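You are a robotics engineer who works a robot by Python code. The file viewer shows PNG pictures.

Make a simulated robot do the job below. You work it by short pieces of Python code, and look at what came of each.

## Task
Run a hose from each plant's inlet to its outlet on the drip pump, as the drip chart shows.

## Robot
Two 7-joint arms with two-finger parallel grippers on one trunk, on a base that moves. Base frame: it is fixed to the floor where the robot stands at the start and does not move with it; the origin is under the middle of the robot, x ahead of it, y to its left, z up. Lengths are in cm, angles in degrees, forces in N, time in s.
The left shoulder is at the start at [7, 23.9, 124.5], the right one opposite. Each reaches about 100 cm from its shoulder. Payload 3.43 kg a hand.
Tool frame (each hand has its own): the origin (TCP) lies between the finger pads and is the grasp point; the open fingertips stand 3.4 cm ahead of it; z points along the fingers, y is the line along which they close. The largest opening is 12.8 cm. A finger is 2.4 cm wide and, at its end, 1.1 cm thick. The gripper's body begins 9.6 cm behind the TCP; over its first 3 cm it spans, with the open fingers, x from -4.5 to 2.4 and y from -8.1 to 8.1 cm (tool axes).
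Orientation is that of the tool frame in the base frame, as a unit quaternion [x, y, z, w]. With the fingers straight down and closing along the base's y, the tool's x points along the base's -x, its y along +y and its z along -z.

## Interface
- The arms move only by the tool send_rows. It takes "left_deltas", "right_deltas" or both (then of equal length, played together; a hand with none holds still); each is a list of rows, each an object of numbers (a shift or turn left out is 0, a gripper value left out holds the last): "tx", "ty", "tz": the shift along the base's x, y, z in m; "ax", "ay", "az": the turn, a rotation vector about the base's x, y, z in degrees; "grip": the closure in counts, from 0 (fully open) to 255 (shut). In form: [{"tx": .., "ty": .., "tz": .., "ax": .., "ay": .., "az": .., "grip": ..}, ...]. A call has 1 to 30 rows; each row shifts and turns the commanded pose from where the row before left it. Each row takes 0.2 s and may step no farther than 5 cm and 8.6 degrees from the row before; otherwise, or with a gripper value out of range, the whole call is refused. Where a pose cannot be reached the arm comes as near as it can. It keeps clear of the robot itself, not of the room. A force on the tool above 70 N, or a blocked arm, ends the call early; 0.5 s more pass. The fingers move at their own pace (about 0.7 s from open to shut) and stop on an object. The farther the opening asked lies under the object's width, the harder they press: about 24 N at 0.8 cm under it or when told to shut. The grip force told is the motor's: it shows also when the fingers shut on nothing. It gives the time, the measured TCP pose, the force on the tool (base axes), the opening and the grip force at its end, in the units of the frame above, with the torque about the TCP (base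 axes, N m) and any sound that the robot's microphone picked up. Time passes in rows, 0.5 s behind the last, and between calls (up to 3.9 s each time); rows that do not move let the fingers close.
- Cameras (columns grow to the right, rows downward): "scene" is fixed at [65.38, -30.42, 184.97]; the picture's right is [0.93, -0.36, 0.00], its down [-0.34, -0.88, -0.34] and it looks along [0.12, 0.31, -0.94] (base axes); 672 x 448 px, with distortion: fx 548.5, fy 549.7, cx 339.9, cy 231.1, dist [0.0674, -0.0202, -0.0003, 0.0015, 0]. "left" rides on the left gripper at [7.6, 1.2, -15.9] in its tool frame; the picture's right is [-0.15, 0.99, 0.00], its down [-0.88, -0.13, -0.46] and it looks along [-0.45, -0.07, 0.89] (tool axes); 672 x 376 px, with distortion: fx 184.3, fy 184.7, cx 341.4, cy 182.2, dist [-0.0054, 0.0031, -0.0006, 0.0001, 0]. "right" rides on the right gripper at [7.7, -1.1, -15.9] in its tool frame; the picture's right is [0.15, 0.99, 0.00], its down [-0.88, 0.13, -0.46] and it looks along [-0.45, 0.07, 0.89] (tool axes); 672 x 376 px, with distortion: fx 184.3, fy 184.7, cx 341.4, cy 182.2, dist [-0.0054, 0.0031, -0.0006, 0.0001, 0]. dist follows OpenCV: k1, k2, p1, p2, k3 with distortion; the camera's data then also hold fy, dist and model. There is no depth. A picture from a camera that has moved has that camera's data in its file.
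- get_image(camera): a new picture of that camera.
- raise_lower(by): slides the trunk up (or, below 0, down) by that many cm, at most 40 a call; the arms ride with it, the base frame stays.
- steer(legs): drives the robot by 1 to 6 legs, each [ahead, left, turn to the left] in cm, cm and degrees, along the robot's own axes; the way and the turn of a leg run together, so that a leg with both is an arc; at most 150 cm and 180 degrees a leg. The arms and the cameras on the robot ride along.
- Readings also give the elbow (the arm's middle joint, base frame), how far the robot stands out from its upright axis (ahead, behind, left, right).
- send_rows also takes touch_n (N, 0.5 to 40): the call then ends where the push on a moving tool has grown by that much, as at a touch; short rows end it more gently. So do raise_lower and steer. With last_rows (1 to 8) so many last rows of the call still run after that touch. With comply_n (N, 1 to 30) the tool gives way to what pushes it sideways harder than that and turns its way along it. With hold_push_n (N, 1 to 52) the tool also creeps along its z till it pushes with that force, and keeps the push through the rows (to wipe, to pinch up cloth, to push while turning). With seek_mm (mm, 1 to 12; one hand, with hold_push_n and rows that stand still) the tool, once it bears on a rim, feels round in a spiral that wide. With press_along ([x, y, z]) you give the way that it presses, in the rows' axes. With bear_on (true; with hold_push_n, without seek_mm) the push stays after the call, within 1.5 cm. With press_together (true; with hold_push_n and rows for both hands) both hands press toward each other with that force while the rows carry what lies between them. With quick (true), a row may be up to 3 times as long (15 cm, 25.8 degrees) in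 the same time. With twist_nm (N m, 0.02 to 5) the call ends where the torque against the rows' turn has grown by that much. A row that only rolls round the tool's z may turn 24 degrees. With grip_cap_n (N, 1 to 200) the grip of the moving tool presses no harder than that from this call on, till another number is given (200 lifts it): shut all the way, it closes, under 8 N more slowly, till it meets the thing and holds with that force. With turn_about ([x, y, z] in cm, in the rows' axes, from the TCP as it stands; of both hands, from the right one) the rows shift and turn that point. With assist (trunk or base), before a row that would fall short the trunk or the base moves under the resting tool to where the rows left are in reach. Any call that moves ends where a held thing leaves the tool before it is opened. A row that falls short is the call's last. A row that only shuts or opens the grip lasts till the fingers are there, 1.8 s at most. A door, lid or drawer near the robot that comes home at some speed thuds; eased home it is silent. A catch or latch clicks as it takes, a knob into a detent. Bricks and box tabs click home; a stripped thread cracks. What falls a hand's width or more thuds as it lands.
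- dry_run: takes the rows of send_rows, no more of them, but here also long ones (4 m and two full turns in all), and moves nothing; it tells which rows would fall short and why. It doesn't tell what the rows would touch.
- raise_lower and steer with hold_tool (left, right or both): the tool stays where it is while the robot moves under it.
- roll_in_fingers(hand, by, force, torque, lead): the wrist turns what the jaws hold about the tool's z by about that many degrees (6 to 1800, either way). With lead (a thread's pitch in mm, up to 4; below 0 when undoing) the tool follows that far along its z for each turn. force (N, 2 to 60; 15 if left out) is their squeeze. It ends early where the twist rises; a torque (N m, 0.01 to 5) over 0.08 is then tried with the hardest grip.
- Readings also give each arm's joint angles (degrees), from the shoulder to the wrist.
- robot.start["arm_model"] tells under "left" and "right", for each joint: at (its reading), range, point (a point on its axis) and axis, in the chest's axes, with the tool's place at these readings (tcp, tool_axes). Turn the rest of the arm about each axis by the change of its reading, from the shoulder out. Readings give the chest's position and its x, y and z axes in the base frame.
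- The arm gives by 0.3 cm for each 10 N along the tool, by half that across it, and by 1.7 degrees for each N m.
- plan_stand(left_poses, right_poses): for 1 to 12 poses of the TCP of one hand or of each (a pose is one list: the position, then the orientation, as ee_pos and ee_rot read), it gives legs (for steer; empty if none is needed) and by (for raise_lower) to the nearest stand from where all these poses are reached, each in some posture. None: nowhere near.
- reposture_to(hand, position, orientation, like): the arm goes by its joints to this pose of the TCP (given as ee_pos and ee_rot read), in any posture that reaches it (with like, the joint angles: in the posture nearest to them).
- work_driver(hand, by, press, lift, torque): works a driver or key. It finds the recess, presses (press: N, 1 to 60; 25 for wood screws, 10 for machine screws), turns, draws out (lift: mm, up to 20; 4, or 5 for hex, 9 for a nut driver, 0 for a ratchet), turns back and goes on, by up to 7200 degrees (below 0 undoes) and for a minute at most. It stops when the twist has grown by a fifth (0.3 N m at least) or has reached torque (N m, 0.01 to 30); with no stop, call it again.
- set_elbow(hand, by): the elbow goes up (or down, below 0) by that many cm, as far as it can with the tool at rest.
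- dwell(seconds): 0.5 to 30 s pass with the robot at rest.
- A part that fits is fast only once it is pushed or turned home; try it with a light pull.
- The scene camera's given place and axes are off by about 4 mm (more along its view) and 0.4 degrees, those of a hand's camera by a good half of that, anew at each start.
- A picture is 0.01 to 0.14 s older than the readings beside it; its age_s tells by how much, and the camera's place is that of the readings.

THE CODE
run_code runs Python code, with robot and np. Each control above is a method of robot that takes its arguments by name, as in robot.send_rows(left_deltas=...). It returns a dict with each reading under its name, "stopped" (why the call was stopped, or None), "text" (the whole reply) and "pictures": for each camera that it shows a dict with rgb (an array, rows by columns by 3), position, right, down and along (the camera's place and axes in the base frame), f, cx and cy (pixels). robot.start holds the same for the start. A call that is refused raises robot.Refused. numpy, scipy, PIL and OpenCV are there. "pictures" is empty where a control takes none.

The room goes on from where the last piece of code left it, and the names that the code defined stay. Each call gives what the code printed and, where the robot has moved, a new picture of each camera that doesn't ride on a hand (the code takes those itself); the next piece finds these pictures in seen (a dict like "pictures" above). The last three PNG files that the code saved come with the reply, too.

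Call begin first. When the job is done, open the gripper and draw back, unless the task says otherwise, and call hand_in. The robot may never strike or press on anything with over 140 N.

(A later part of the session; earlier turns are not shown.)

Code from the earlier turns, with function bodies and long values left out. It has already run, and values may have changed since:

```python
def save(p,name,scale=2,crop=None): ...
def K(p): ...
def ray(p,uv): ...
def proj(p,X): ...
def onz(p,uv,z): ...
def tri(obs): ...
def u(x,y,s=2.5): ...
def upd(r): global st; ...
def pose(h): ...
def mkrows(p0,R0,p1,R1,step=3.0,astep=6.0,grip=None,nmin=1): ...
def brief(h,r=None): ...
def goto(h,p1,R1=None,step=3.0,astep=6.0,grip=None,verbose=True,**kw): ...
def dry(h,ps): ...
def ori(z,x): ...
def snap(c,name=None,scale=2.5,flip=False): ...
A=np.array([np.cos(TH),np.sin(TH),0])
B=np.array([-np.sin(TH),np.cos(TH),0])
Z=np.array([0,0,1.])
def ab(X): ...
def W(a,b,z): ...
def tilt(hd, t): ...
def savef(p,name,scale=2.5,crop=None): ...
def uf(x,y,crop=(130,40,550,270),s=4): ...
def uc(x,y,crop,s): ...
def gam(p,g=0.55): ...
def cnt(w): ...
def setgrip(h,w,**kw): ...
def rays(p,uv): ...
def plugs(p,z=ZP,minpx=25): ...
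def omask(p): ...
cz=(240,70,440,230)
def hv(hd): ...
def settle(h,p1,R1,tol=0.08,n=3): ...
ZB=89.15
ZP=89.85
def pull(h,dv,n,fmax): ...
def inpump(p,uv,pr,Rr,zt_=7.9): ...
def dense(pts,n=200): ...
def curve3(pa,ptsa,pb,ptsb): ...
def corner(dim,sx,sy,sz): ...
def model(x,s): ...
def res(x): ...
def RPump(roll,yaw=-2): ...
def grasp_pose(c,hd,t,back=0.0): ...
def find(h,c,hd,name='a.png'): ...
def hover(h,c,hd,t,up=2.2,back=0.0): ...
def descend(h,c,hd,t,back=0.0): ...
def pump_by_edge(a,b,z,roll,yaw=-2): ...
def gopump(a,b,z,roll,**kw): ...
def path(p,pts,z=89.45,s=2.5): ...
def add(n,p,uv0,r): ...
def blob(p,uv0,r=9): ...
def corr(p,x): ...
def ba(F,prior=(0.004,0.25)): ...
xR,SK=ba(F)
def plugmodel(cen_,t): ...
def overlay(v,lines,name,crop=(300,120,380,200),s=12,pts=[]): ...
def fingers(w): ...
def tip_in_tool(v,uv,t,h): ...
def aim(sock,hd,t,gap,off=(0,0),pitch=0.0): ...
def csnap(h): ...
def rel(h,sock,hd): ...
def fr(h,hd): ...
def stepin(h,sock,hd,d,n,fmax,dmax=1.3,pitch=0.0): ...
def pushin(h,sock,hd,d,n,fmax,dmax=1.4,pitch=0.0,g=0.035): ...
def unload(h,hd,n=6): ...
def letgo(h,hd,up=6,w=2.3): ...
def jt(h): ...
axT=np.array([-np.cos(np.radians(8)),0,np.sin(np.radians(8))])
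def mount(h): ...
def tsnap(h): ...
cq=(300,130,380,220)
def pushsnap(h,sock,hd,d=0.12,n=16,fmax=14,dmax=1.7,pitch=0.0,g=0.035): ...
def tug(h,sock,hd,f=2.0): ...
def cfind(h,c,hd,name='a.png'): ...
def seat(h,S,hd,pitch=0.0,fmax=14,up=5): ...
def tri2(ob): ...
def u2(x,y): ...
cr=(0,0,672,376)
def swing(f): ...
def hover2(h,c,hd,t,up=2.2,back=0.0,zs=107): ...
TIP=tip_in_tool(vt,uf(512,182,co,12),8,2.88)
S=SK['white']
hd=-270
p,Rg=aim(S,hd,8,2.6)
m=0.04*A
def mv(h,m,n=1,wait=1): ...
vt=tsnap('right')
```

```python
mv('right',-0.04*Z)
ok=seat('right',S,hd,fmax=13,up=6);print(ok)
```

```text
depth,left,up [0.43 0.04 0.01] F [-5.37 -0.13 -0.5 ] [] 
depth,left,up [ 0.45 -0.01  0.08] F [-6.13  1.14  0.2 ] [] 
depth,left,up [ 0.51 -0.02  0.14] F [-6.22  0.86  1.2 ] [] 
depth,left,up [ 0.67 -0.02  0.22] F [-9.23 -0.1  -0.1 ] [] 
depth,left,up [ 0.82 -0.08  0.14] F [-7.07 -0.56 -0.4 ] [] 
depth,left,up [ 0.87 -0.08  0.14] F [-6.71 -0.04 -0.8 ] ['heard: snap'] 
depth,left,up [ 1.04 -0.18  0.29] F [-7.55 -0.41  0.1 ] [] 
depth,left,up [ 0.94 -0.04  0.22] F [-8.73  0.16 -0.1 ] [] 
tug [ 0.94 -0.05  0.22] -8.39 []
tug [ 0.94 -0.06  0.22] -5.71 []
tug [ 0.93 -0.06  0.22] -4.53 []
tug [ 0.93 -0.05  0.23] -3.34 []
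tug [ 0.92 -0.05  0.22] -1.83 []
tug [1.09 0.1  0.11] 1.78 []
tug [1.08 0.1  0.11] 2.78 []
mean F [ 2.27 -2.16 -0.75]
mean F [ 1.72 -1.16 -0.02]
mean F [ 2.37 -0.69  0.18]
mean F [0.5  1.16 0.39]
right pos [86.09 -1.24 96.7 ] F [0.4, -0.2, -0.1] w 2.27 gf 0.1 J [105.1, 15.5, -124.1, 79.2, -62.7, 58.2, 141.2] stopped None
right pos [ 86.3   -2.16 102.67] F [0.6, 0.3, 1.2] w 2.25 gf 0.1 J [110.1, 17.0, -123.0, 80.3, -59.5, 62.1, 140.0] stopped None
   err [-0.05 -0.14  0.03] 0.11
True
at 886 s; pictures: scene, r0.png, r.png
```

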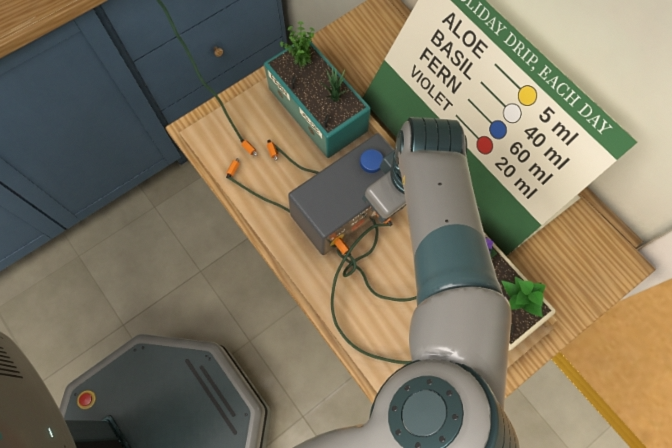

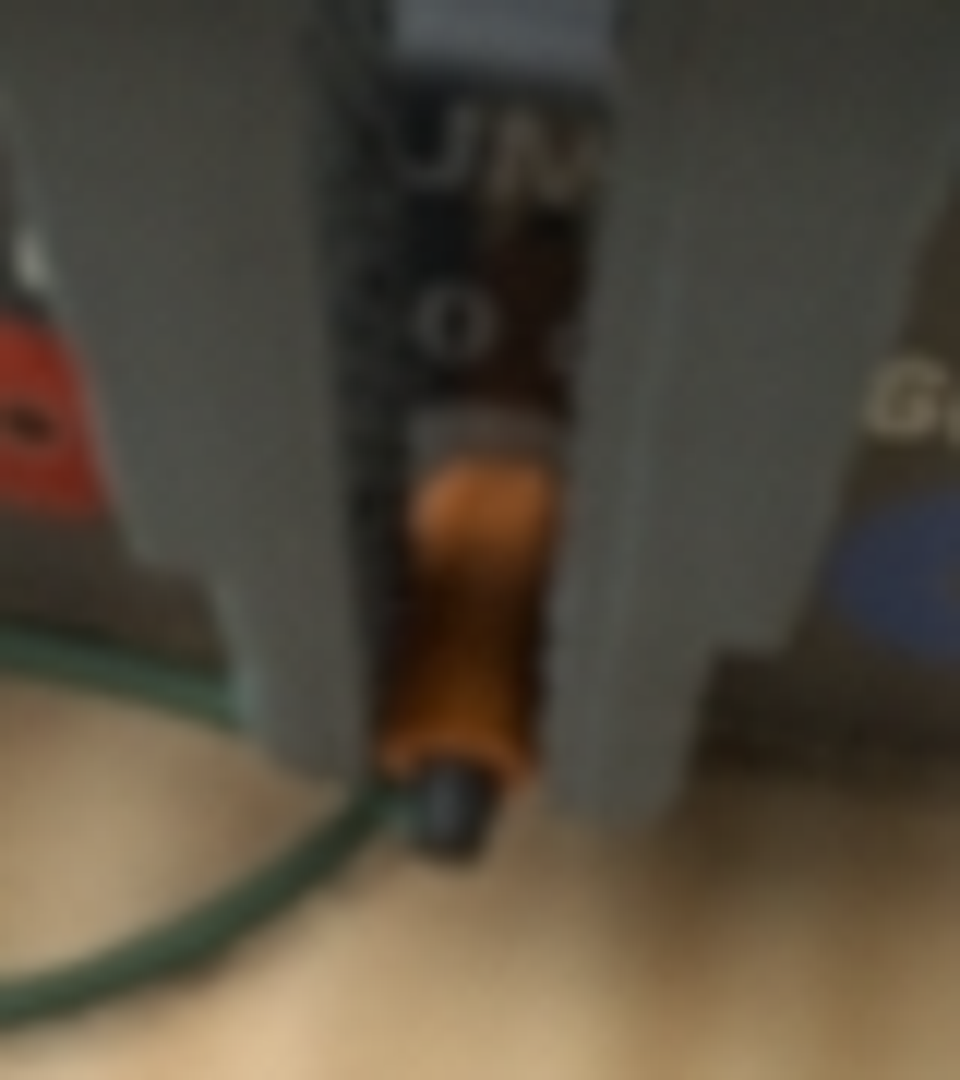

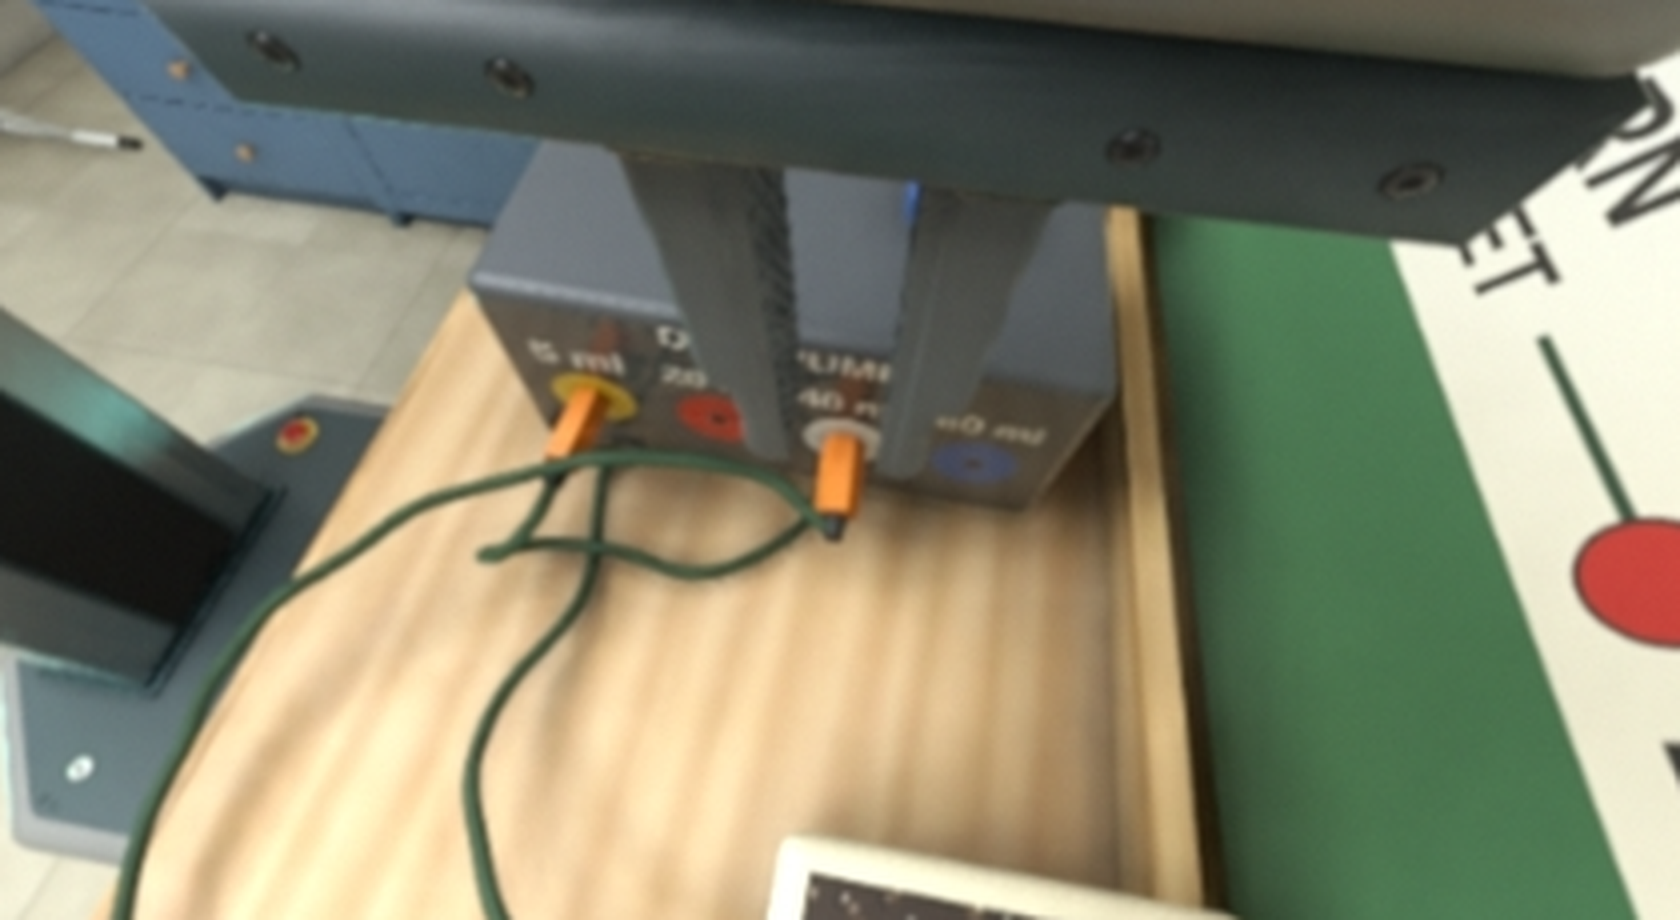

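```python
p,Rr=pose('right');goto('right',W(80,-31,107),Rr,step=1,verbose=False);setgrip('right',12.5)
V1=csnap('right');savef(V1,'r1.png',4,(130,0,550,230))
goto('right',W(70,-33,110),tilt(-150,8),step=2,astep=7,verbose=False)
goto('right',W(70,-33,108),tilt(0,20),step=2,astep=7)
V2=csnap('right');savef(V2,'r2.png',4,(130,0,550,230))
```

```text
right pos [ 85.54  -6.18 107.  ] F [0.8, 0.1, 0.2] w 12.44 gf 0.0 J [114.9, 22.6, -122.6, 86.0, -58.8, 64.6, 139.8] stopped None
right pos [ 76.48 -10.89 107.99] F [0.0, -0.6, 0.0] w 12.44 gf 0.0 J [109.9, 33.9, -104.8, 121.8, -98.0, 77.6, -91.6] stopped None
   err [-0.11  0.2  -0.01] 0.57
at 899 s; pictures: scene, r1.png, r2.png
```

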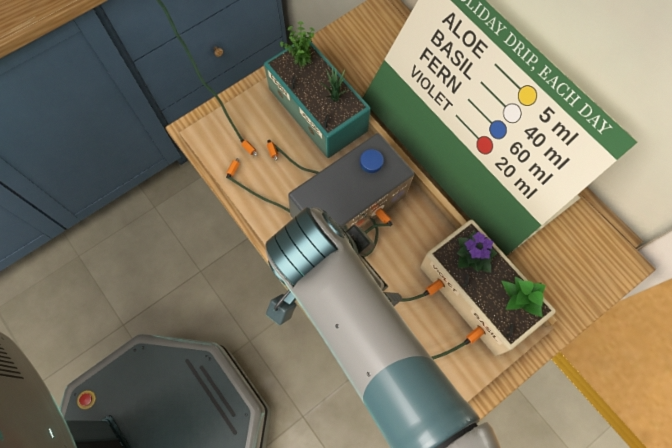

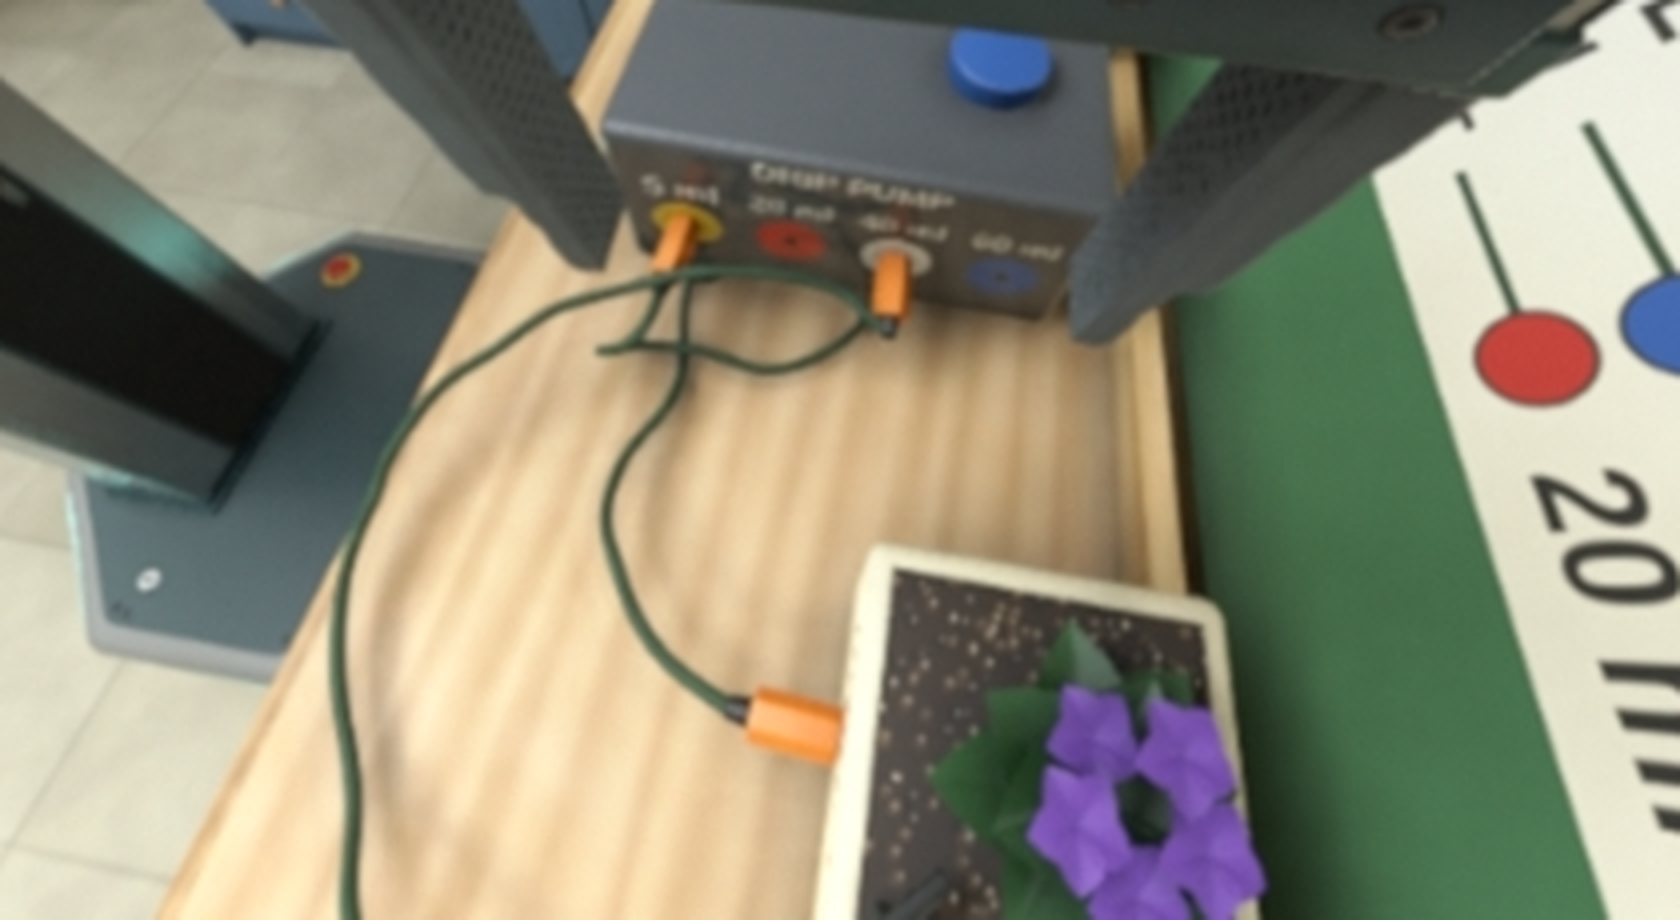

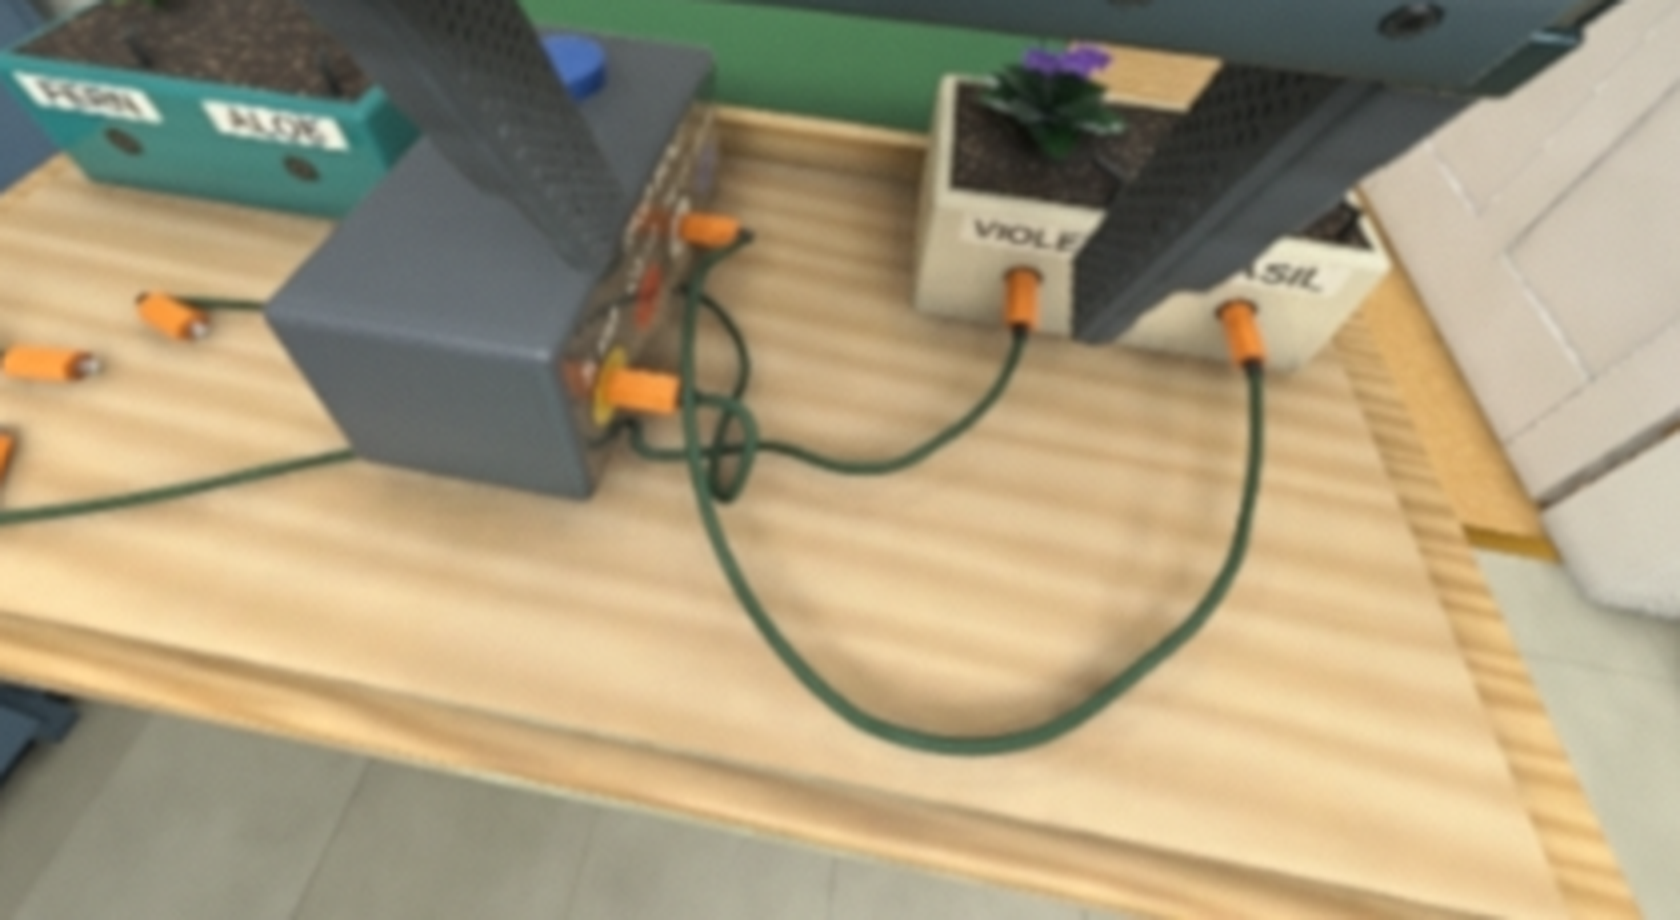

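```python
P=[(W(68,-14,110),tilt(0,20)),(W(72,-8,106),tilt(20,20)),(W(74,-2,106),tilt(0,20)),(W(74,4,108),tilt(-25,8))]
r=dry('right',P)
if 'every row' in r['text']:
    goto('right',*P[0],step=2,verbose=False)
    goto('right',*P[1],step=1,touch_n=4);V1=csnap('right');savef(V1,'r1.png',4,(130,40,550,270))
    goto('right',*P[2],step=1,touch_n=4);V2=csnap('right');savef(V2,'r2.png',4,(130,40,550,270))
    goto('right',W(75,-3,110),tilt(-85,5),step=1,touch_n=4);V3=csnap('right');savef(V3,'r3.png')
```

```text
every row is in reach
right pos [ 71.24  13.14 105.8 ] F [-0.2, -0.9, 0.0] w 12.44 gf 0.1 J [103.8, 4.7, -100.7, 99.2, -97.9, 72.7, -103.2] stopped None
   err [ 0.05 -0.26 -0.2 ] 0.35
right pos [ 71.28  19.82 106.1 ] F [0.3, 0.7, 0.5] w 12.44 gf 0.0 J [103.8, -8.0, -100.9, 82.3, -94.9, 79.2, -88.9] stopped None
   err [-0.07  0.1   0.1 ] 0.37
right pos [ 72.72  19.12 109.87] F [-0.3, -0.9, 0.3] w 12.44 gf 0.1 J [103.2, -12.7, -96.5, 58.1, -76.3, 93.7, -25.4] stopped None
   err [ 0.12  0.06 -0.13] 0.58
at 912 s; pictures: scene, r1.png, r2.png, r3.png
```

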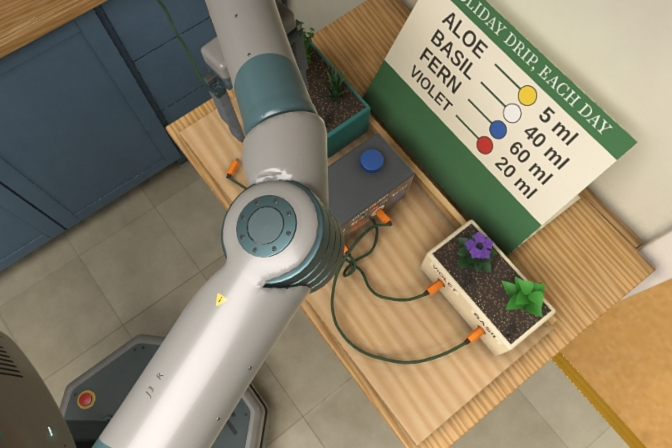

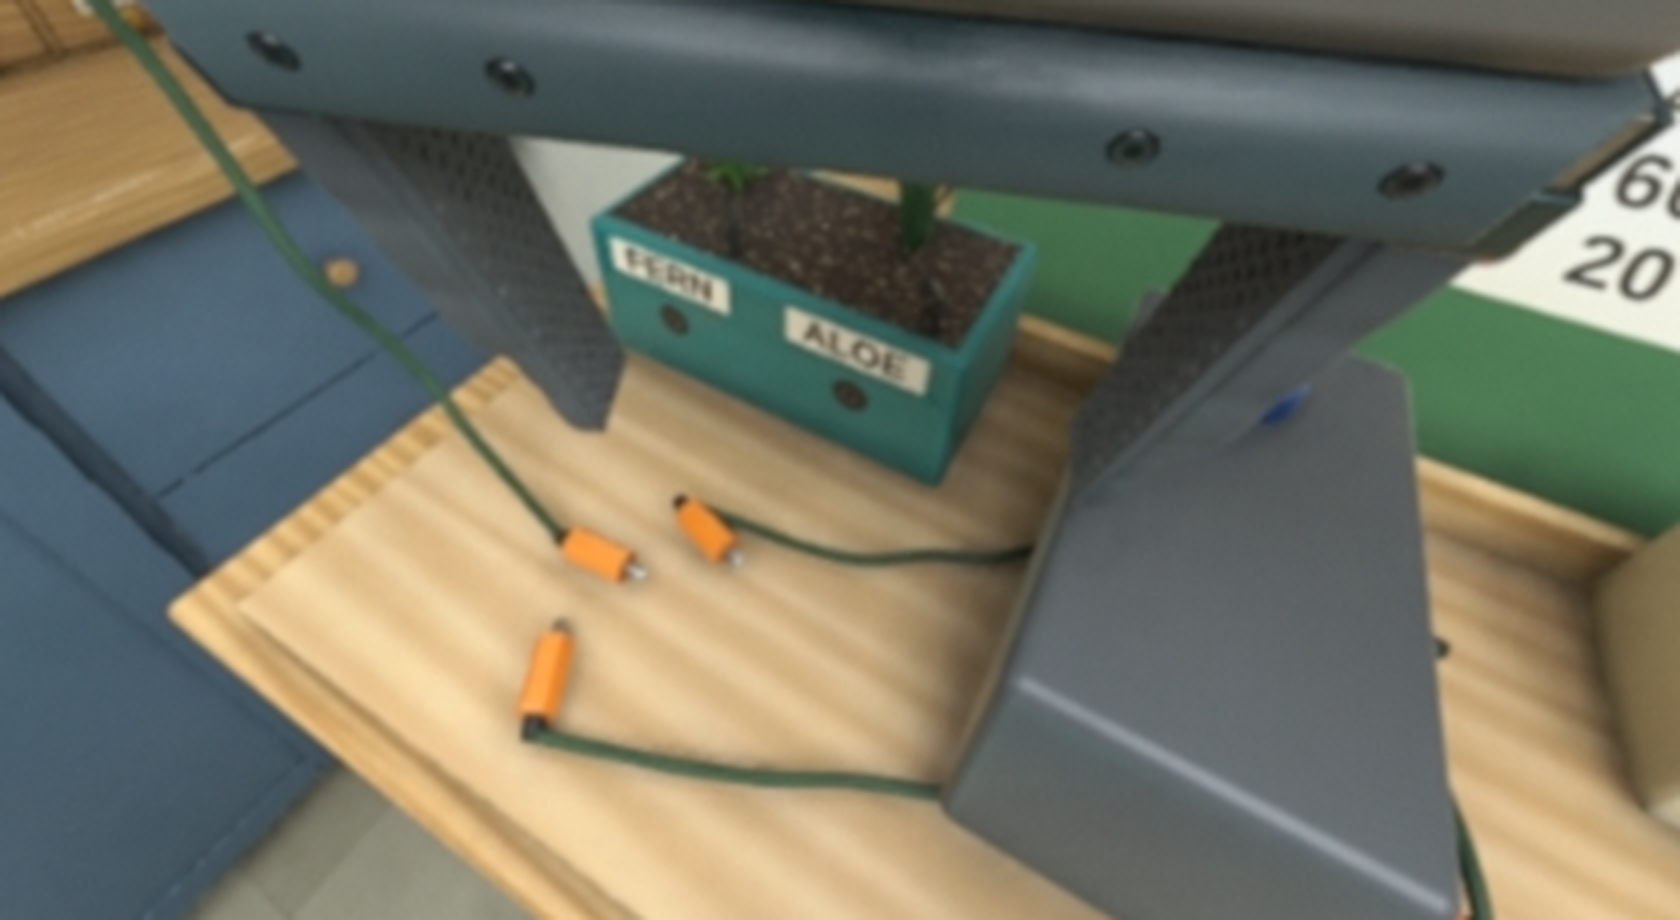

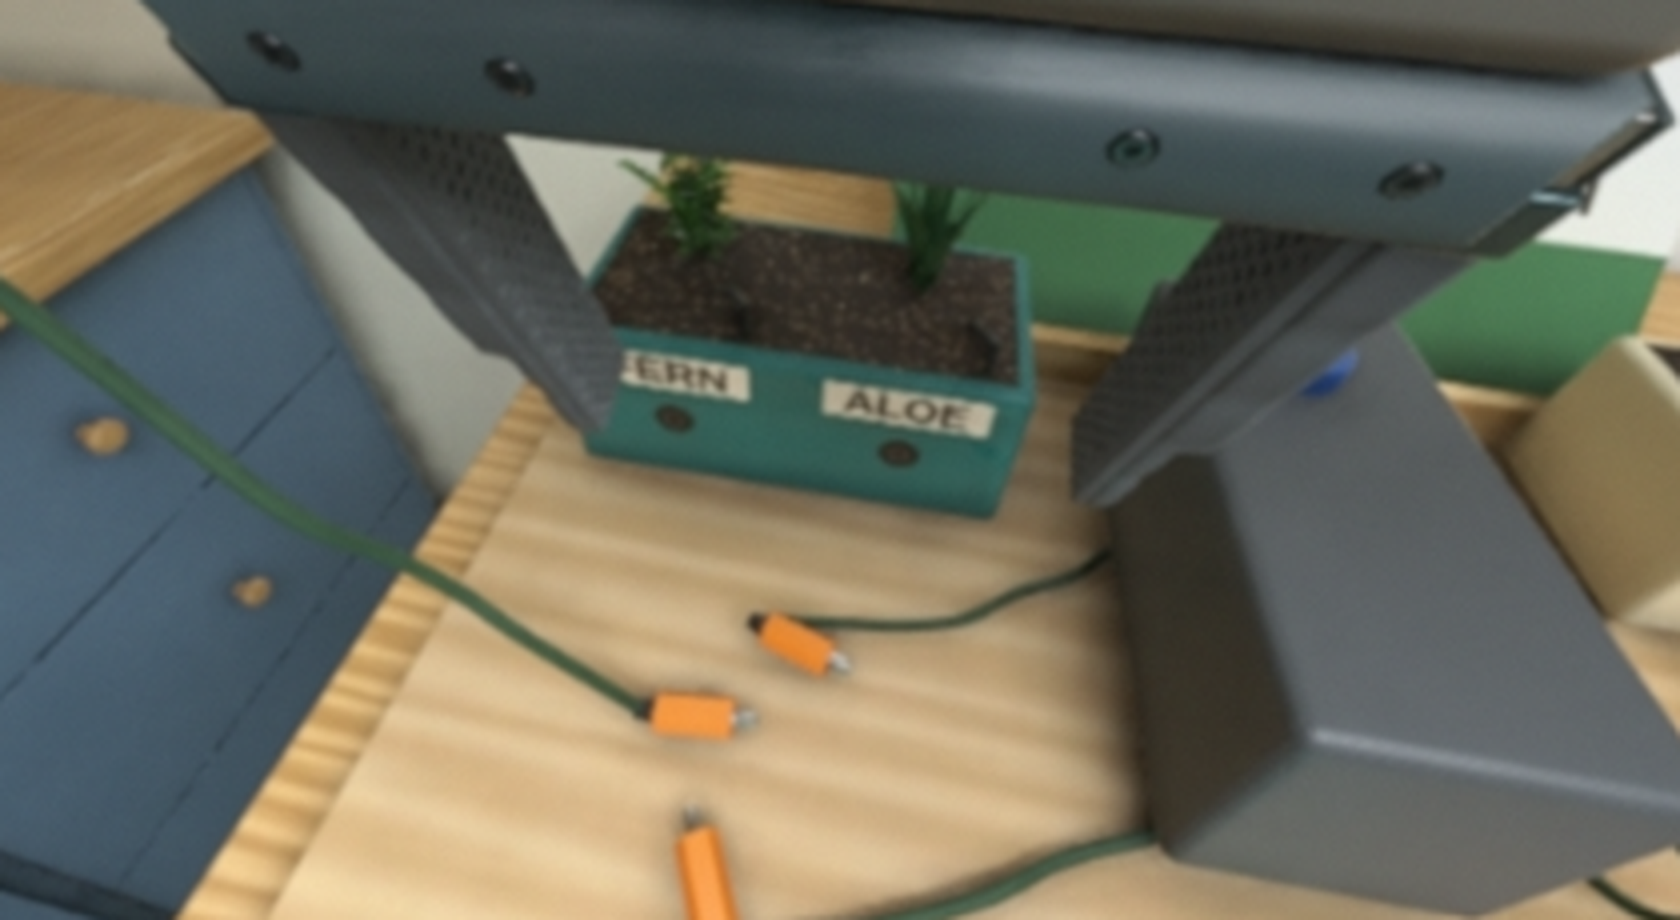

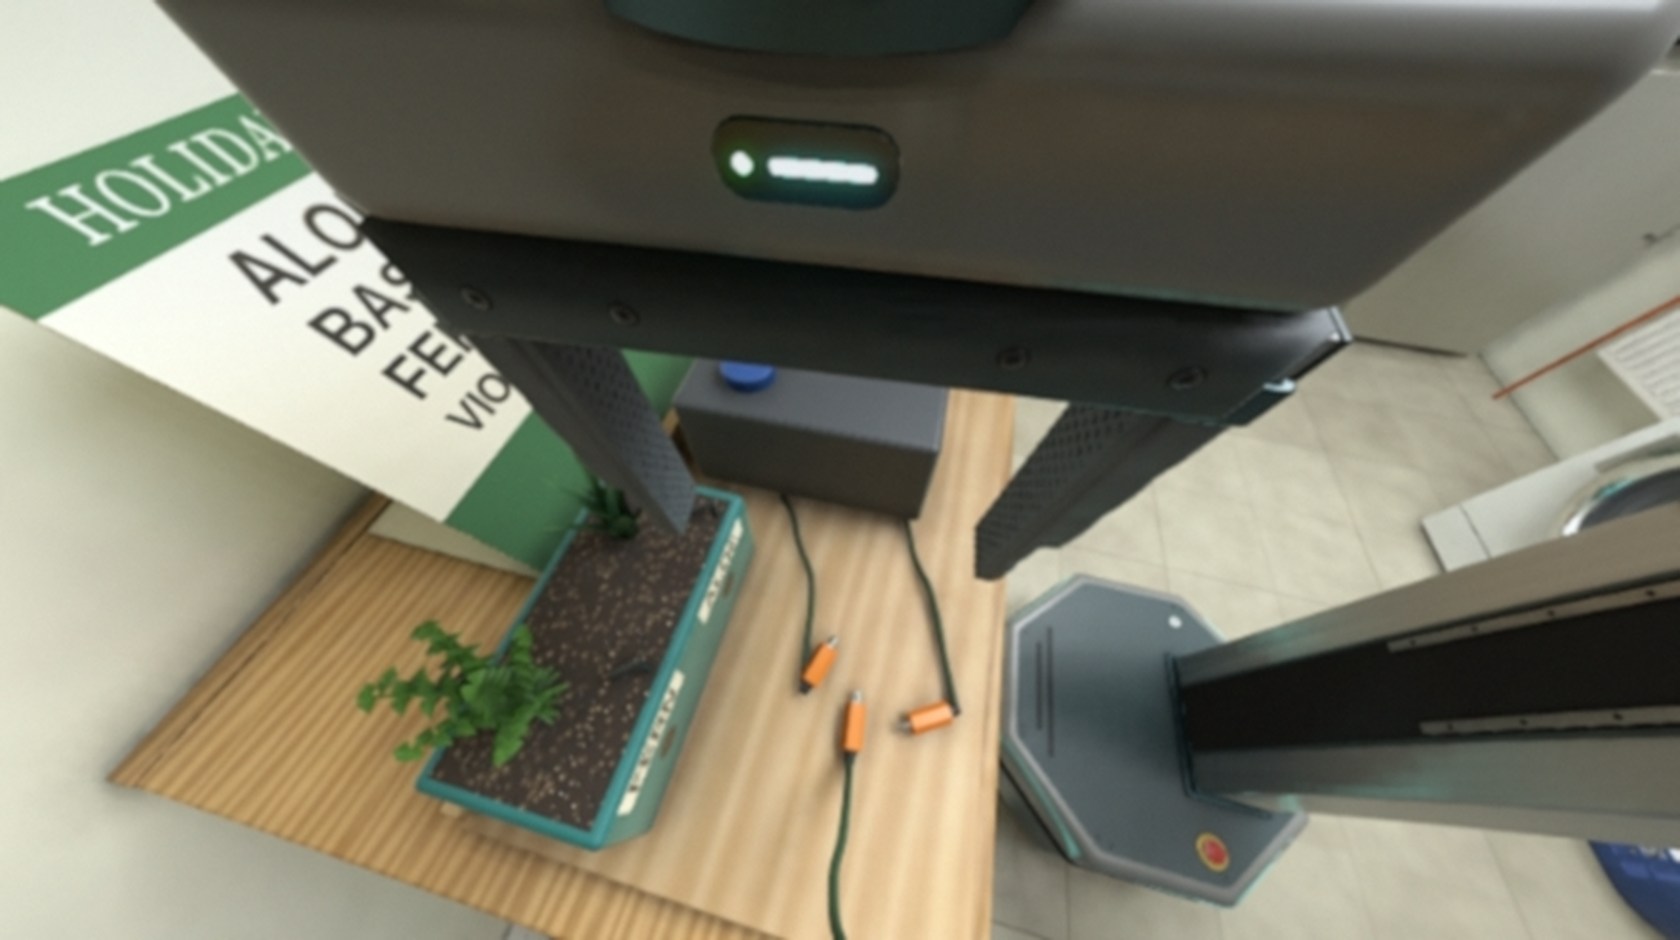

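```python
for k,ob in {'fern':[(V1,uf(675,320)),(V2,uf(675,419)),(V3,uf(667,741,cr,2.5))],'aloe':[(V1,uf(850,395)),(V2,uf(898,454)),(V3,uf(728,584,cr,2.5))]}.items():
    X,e_=tri2(ob);SK[k]=X;print(k,ab(X),e_)
ps=plugs(V3)
# hose 3 assumed in plane a=71.5
for q in [(640,708),(520,635),(410,565),(300,520),(150,410),(0,290)]:
    o,d=ray(V2,uf(*q));print(ab(o+d*(71.7-o@A)/(d@A)))
print(ab(pose('left')[0]))
```

```text
fern [82.64  6.04 93.17] [0.05, 0.05, 0.04]
aloe [82.45 -4.04 93.18] [0.05, 0.08, 0.05]
plug [71.86  2.38] ang 94.4 L 2.68 W 1.40 n 151 [330.58  84.11]
plug [66.72  1.04] ang 28.2 L 2.71 W 0.46 n 49 [299.33  85.04]
plug [67.16  0.16] ang 30.3 L 2.84 W 0.38 n 41 [301.29  91.27]
plug [75.02 -0.93] ang 72.6 L 2.74 W 1.42 n 130 [344.12 109.11]
[71.7   4.47 89.66]
[71.7   7.95 94.32]
[71.7  10.47 97.98]
[71.7  13.19 99.64]
[ 71.7   15.14 103.93]
[ 71.7   16.36 107.53]
[ 69.85  30.79 132.14]
at 912 s; pictures: none, as the robot has not moved
```

```python
SK['fern']=W(82.5,6.04,93.33);SK['aloe']=W(82.3,-4.04,93.33)
setgrip('right',2.2)
p,Rg=grasp_pose((71.85,2.3),-85.5,8,0.3)
r=dry('right',[(p+10*Z-3*B,Rg),(p+2*Z,Rg),(p,Rg),(p+5*Z,Rg),aim(SK['fern'],0,8,2),aim(SK['fern'],0,8,-1.4)])
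if 'every row' in r['text']:
    goto('right',p+12*Z-4*B,Rg,step=1,verbose=False)
    goto('right',p+4*Z-2*B,Rg,step=0.5,touch_n=3,verbose=False)
    goto('right',p+2.2*Z,Rg,step=0.5,touch_n=3);settle('right',p+2.2*Z,Rg)
    c,hd=cfind('right',(71.85,2.3),-85.5)
```

```text
right pos [ 72.67  19.1  109.86] F [0.5, 0.6, -0.1] w 2.19 gf 0.1 J [103.1, -12.7, -96.5, 58.3, -76.3, 93.6, -25.3] stopped None
right hand would fall short: row 9, 10 (row 9: joint 2 at its end (1 is at the shoulder); short by 0.5 cm and 6.0 degrees; no clear posture reaches the last pose from here; it does with the base 10.0 cm ahead and 0.0 to the left; it does with the tool turned by [13.0, -7.0, 1.0] degrees about the base axes; with assist the robot looks for a place from which the rows are in reach)
at 913 s; pictures: scene
```

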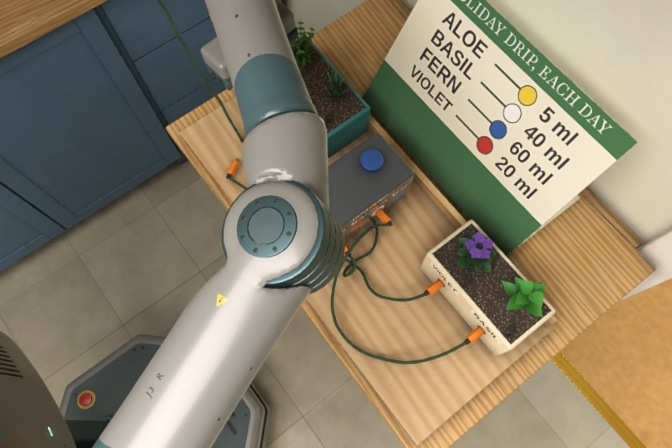

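```python
p,Rg=grasp_pose((75.0,-0.95),-107,8,-3.5)
p2,Rg2=grasp_pose((75.0,-0.95),-107,8,0)
r=dry('right',[(p+8*Z,Rg),(p,Rg),(p2,Rg2),(W(75,-4,100),tilt(-60,8)),(W(76,-4,93),tilt(0,8)),aim(SK['aloe'],0,8,2),aim(SK['aloe'],0,8,-1.6),(W(79,-4,103),tilt(0,8))])
```

```text
every row is in reach
at 913 s; pictures: scene
```

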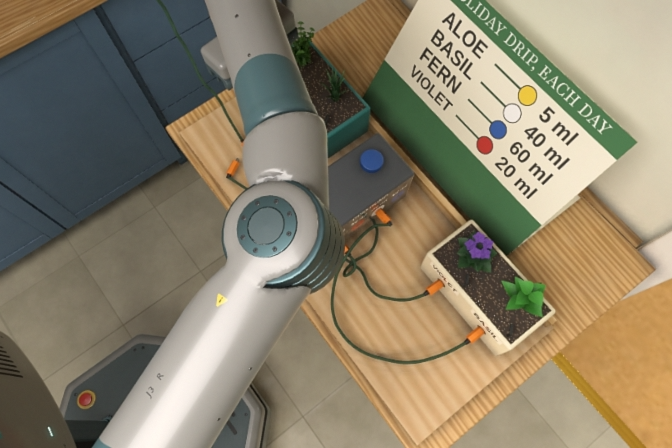

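```python
c=np.array([75.0,-0.95]);hd=-107
if hover2('right',c,hd,8,up=2.2,back=-3.0,zs=106):
    c,hd=cfind('right',c,hd)
    v=csnap('right')
```

```text
settled [74.26 -3.37 94.96] err [-0.    0.06 -0.  ] 0.32
plug [72.21  2.14] ang 93.9 L 2.78 W 0.58 n 175 [312.06 102.72]
plug [59.42  4.47] ang 162.0 L 0.67 W 0.60 n 44 [183.5  99. ]
plug [66.65  0.89] ang 27.0 L 2.93 W 0.39 n 96 [265.16 123.69]
plug [74.89 -1.24] ang 73.8 L 2.88 W 1.34 n 324 [343.71 131.65]
plug [67.01 -0.09] ang 30.2 L 3.29 W 0.39 n 94 [271.72 131.88]
-> [74.89 -1.24] -106.2
at 921 s; pictures: scene, a.png
```

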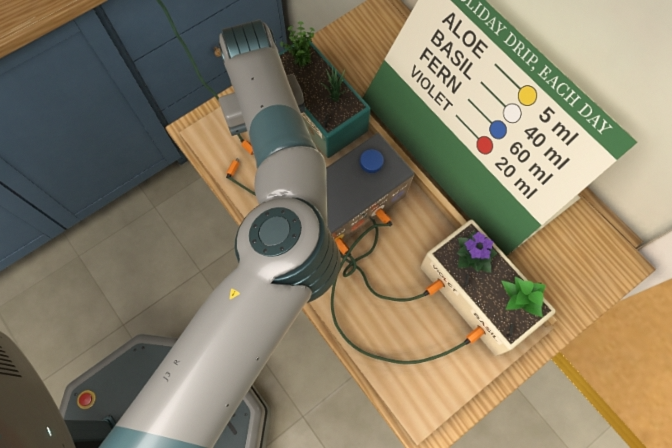

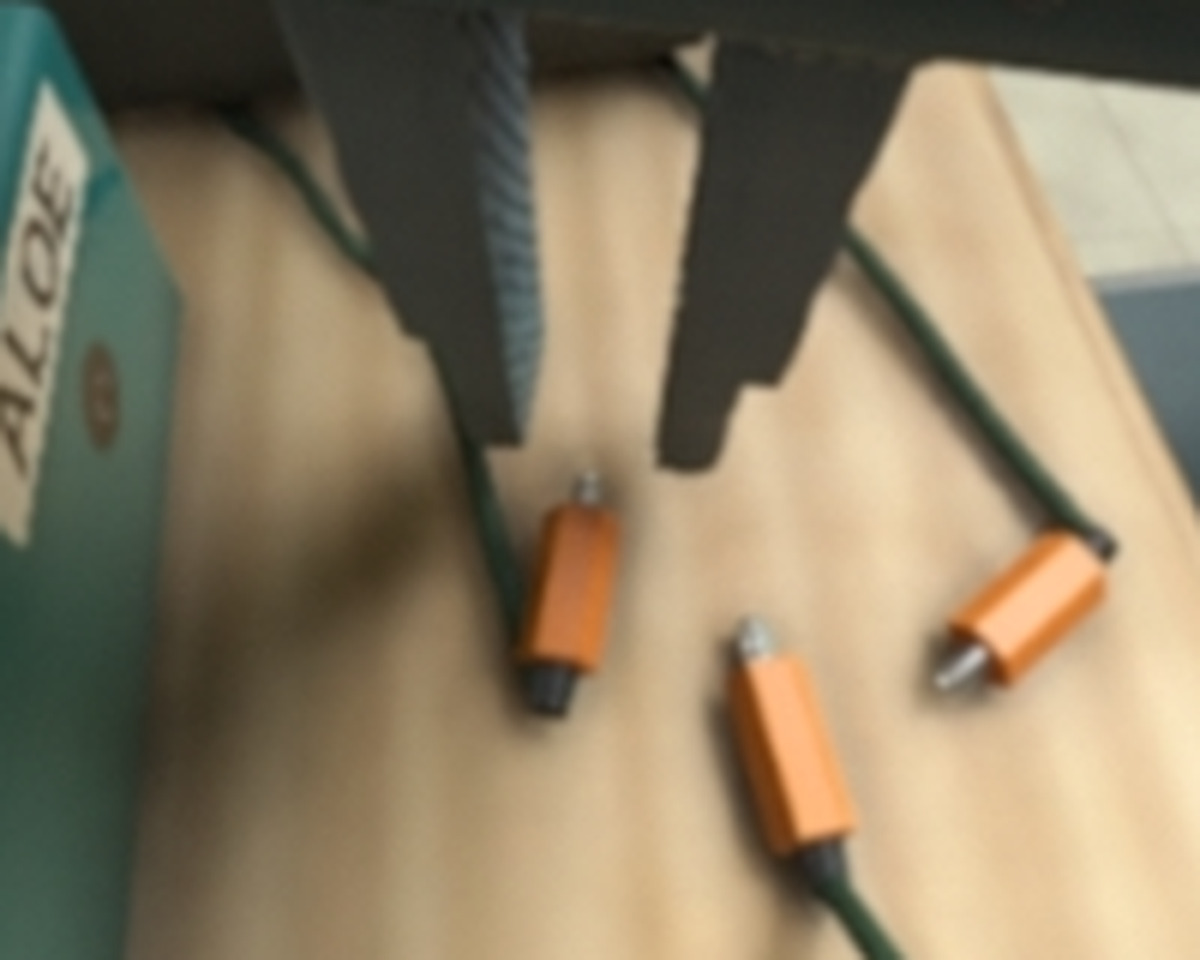

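```python
e=np.array([np.cos(np.radians(hd)),np.sin(np.radians(hd))]);n=np.array([-e[1],e[0]])
for q in [(587,470),(548,712)]:
    X=ab(onz(v,uf(*q,cz,6),ZP))[:2]-c;print('plug',X@e,X@n)
for q in [(510,600),(495,540),(478,470),(455,400),(375,270),(300,175)]:
    X=ab(onz(v,uf(*q,cz,6),ZB+.28))[:2]-c;print(X@e,X@n)
```

```text
plug 2.2786143134708317 0.0747719362979694
plug -2.28110088572987 0.14300021474751082
-0.3152806019045697 1.1537050024724922
0.788676453011261 1.6340033322059162
2.1714851924439627 2.225315145616273
3.6491293099301214 2.986728342249488
6.615458533507801 5.395323360212539
9.046553750769691 7.8009101931862475
at 921 s; pictures: none, as the robot has not moved
```

```python
p,Rg=grasp_pose(c-0.2*n,hd,8,-3.5);settle('right',p+1.7*Z,Rg)
r=goto('right',p-0.5*Z,Rg,step=0.15,touch_n=3,verbose=False)
print('touch',pose('right')[0]-p,r['stopped'])
if pose('right')[0][2]-p[2]<0.25:
    mv('right',0.15*Z)
    vt=tsnap('right');savef(vt,'r0.png',6,cz)
    p,Rg=pose('right');goto('right',p-2.4*hv(hd),Rg,step=0.2,touch_n=3)
vt=tsnap('right');savef(vt,'r.png',6,cz)
```

```text
settled [73.79 -4.09 94.45] err [-0.06  0.04 -0.01] 0.46
touch [0.11 0.15 0.32] stopped in row 12 (right hand): the force on the tool changed by as much as was asked; the commanded pose now lies on the row's line, as far along as the tool got
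at 927 s; pictures: scene, r.png
```

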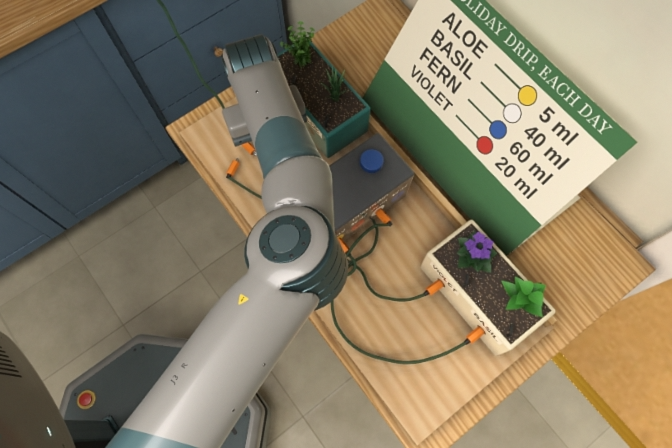

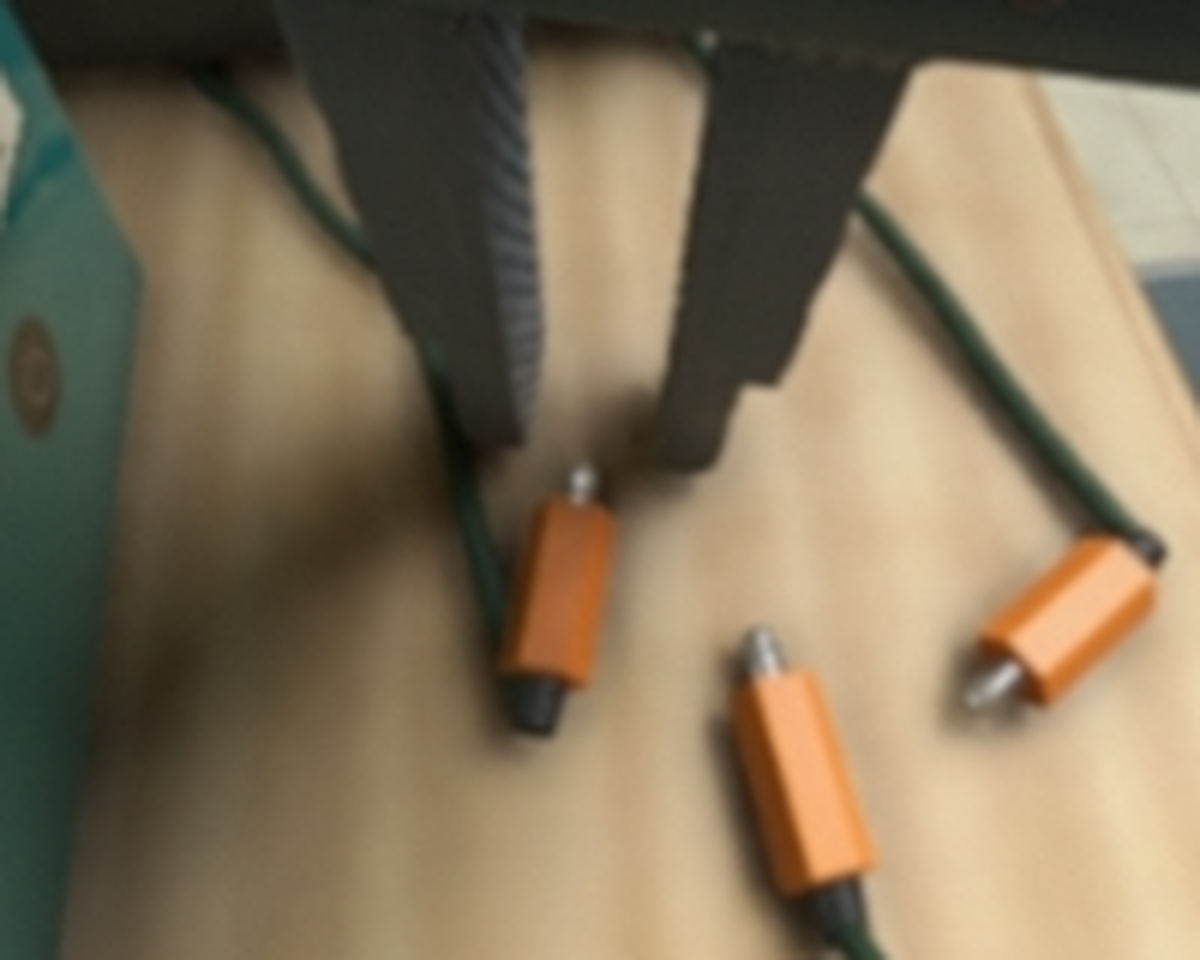

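```python
mv('right',0.4*Z);mv('right',-0.45*hv(hd+90)+0.3*hv(hd),2)
p,Rg=pose('right');r=goto('right',p-1.2*Z,Rg,step=0.15,touch_n=3)
vt=tsnap('right');savef(vt,'r.png',6,cz)
```

```text
right pos [71.5  17.39 92.65] F [0.1, 0.4, 1.0] w 2.22 gf 0.0 J [90.7, -12.5, -106.6, 61.7, -81.4, 83.0, -0.7] stopped stopped in row 9 (right hand): the force on the tool changed by as much as was asked; the commanded pose now lies on the row's line, as far along as the tool got
   err [0.15 0.06 0.36] 0.16
at 930 s; pictures: scene, r.png
```

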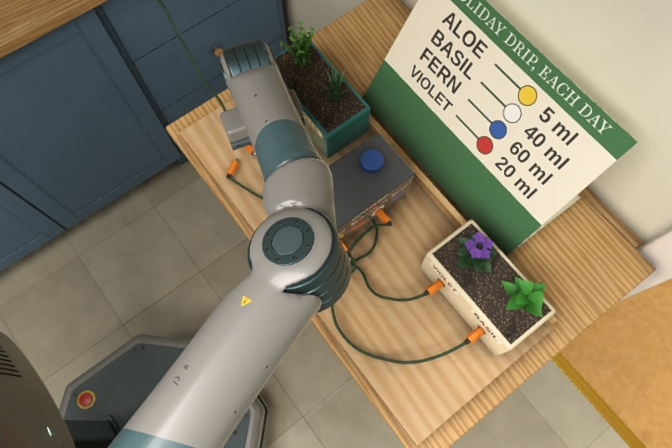

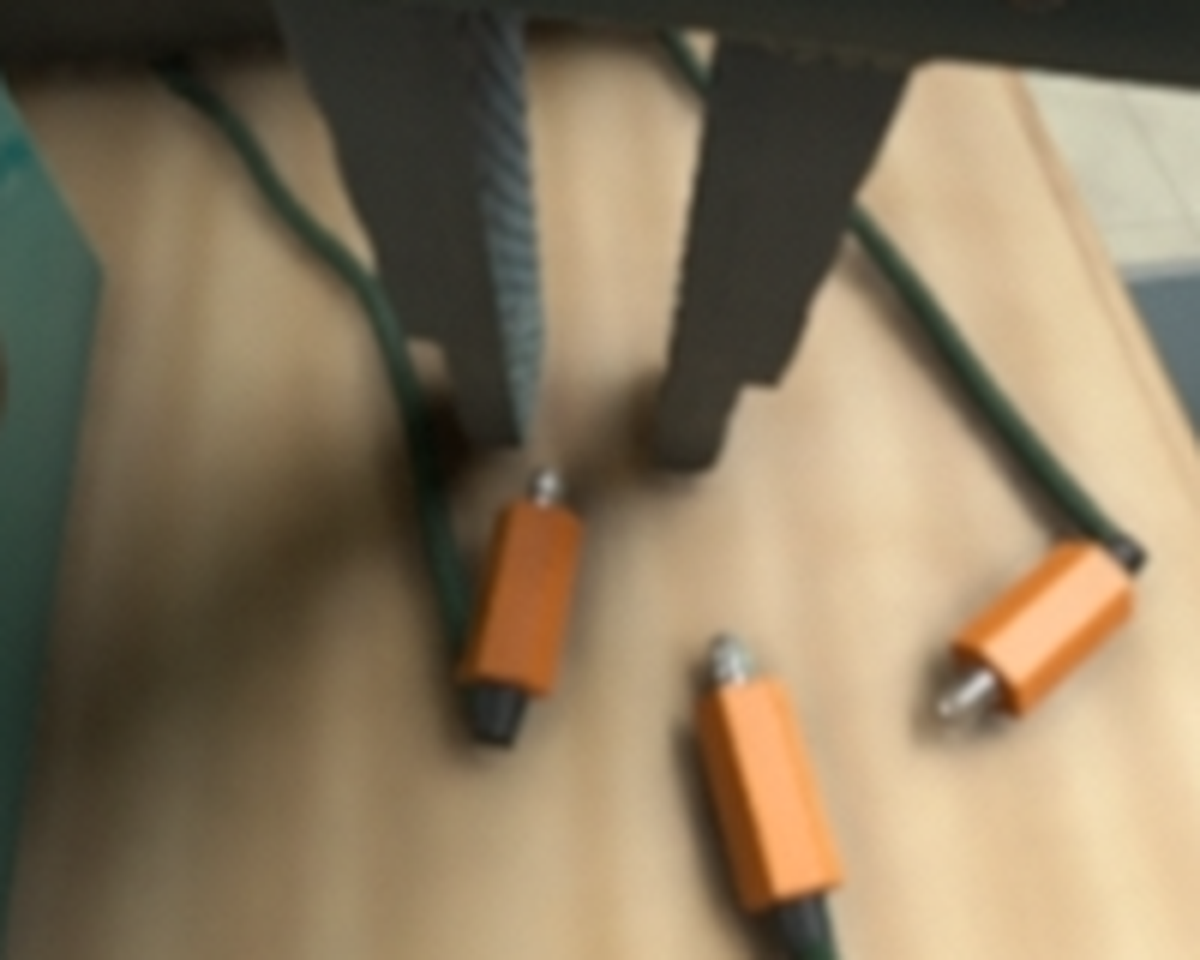

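```python
mv('right',0.15*Z)
mv('right',0.6*hv(hd+90),3)
p,Rg=pose('right');goto('right',p-2.7*hv(hd),Rg,step=0.2,touch_n=3)
vt=tsnap('right');savef(vt,'r.png',6,cz)
```

```text
right pos [71.95 20.02 92.9 ] F [0.8, 0.2, 0.6] w 2.22 gf 0.0 J [89.6, -17.3, -106.3, 52.0, -80.9, 84.5, -5.4] stopped None
   err [ 0.09 -0.01  0.06] 0.0
at 936 s; pictures: scene, r.png
```

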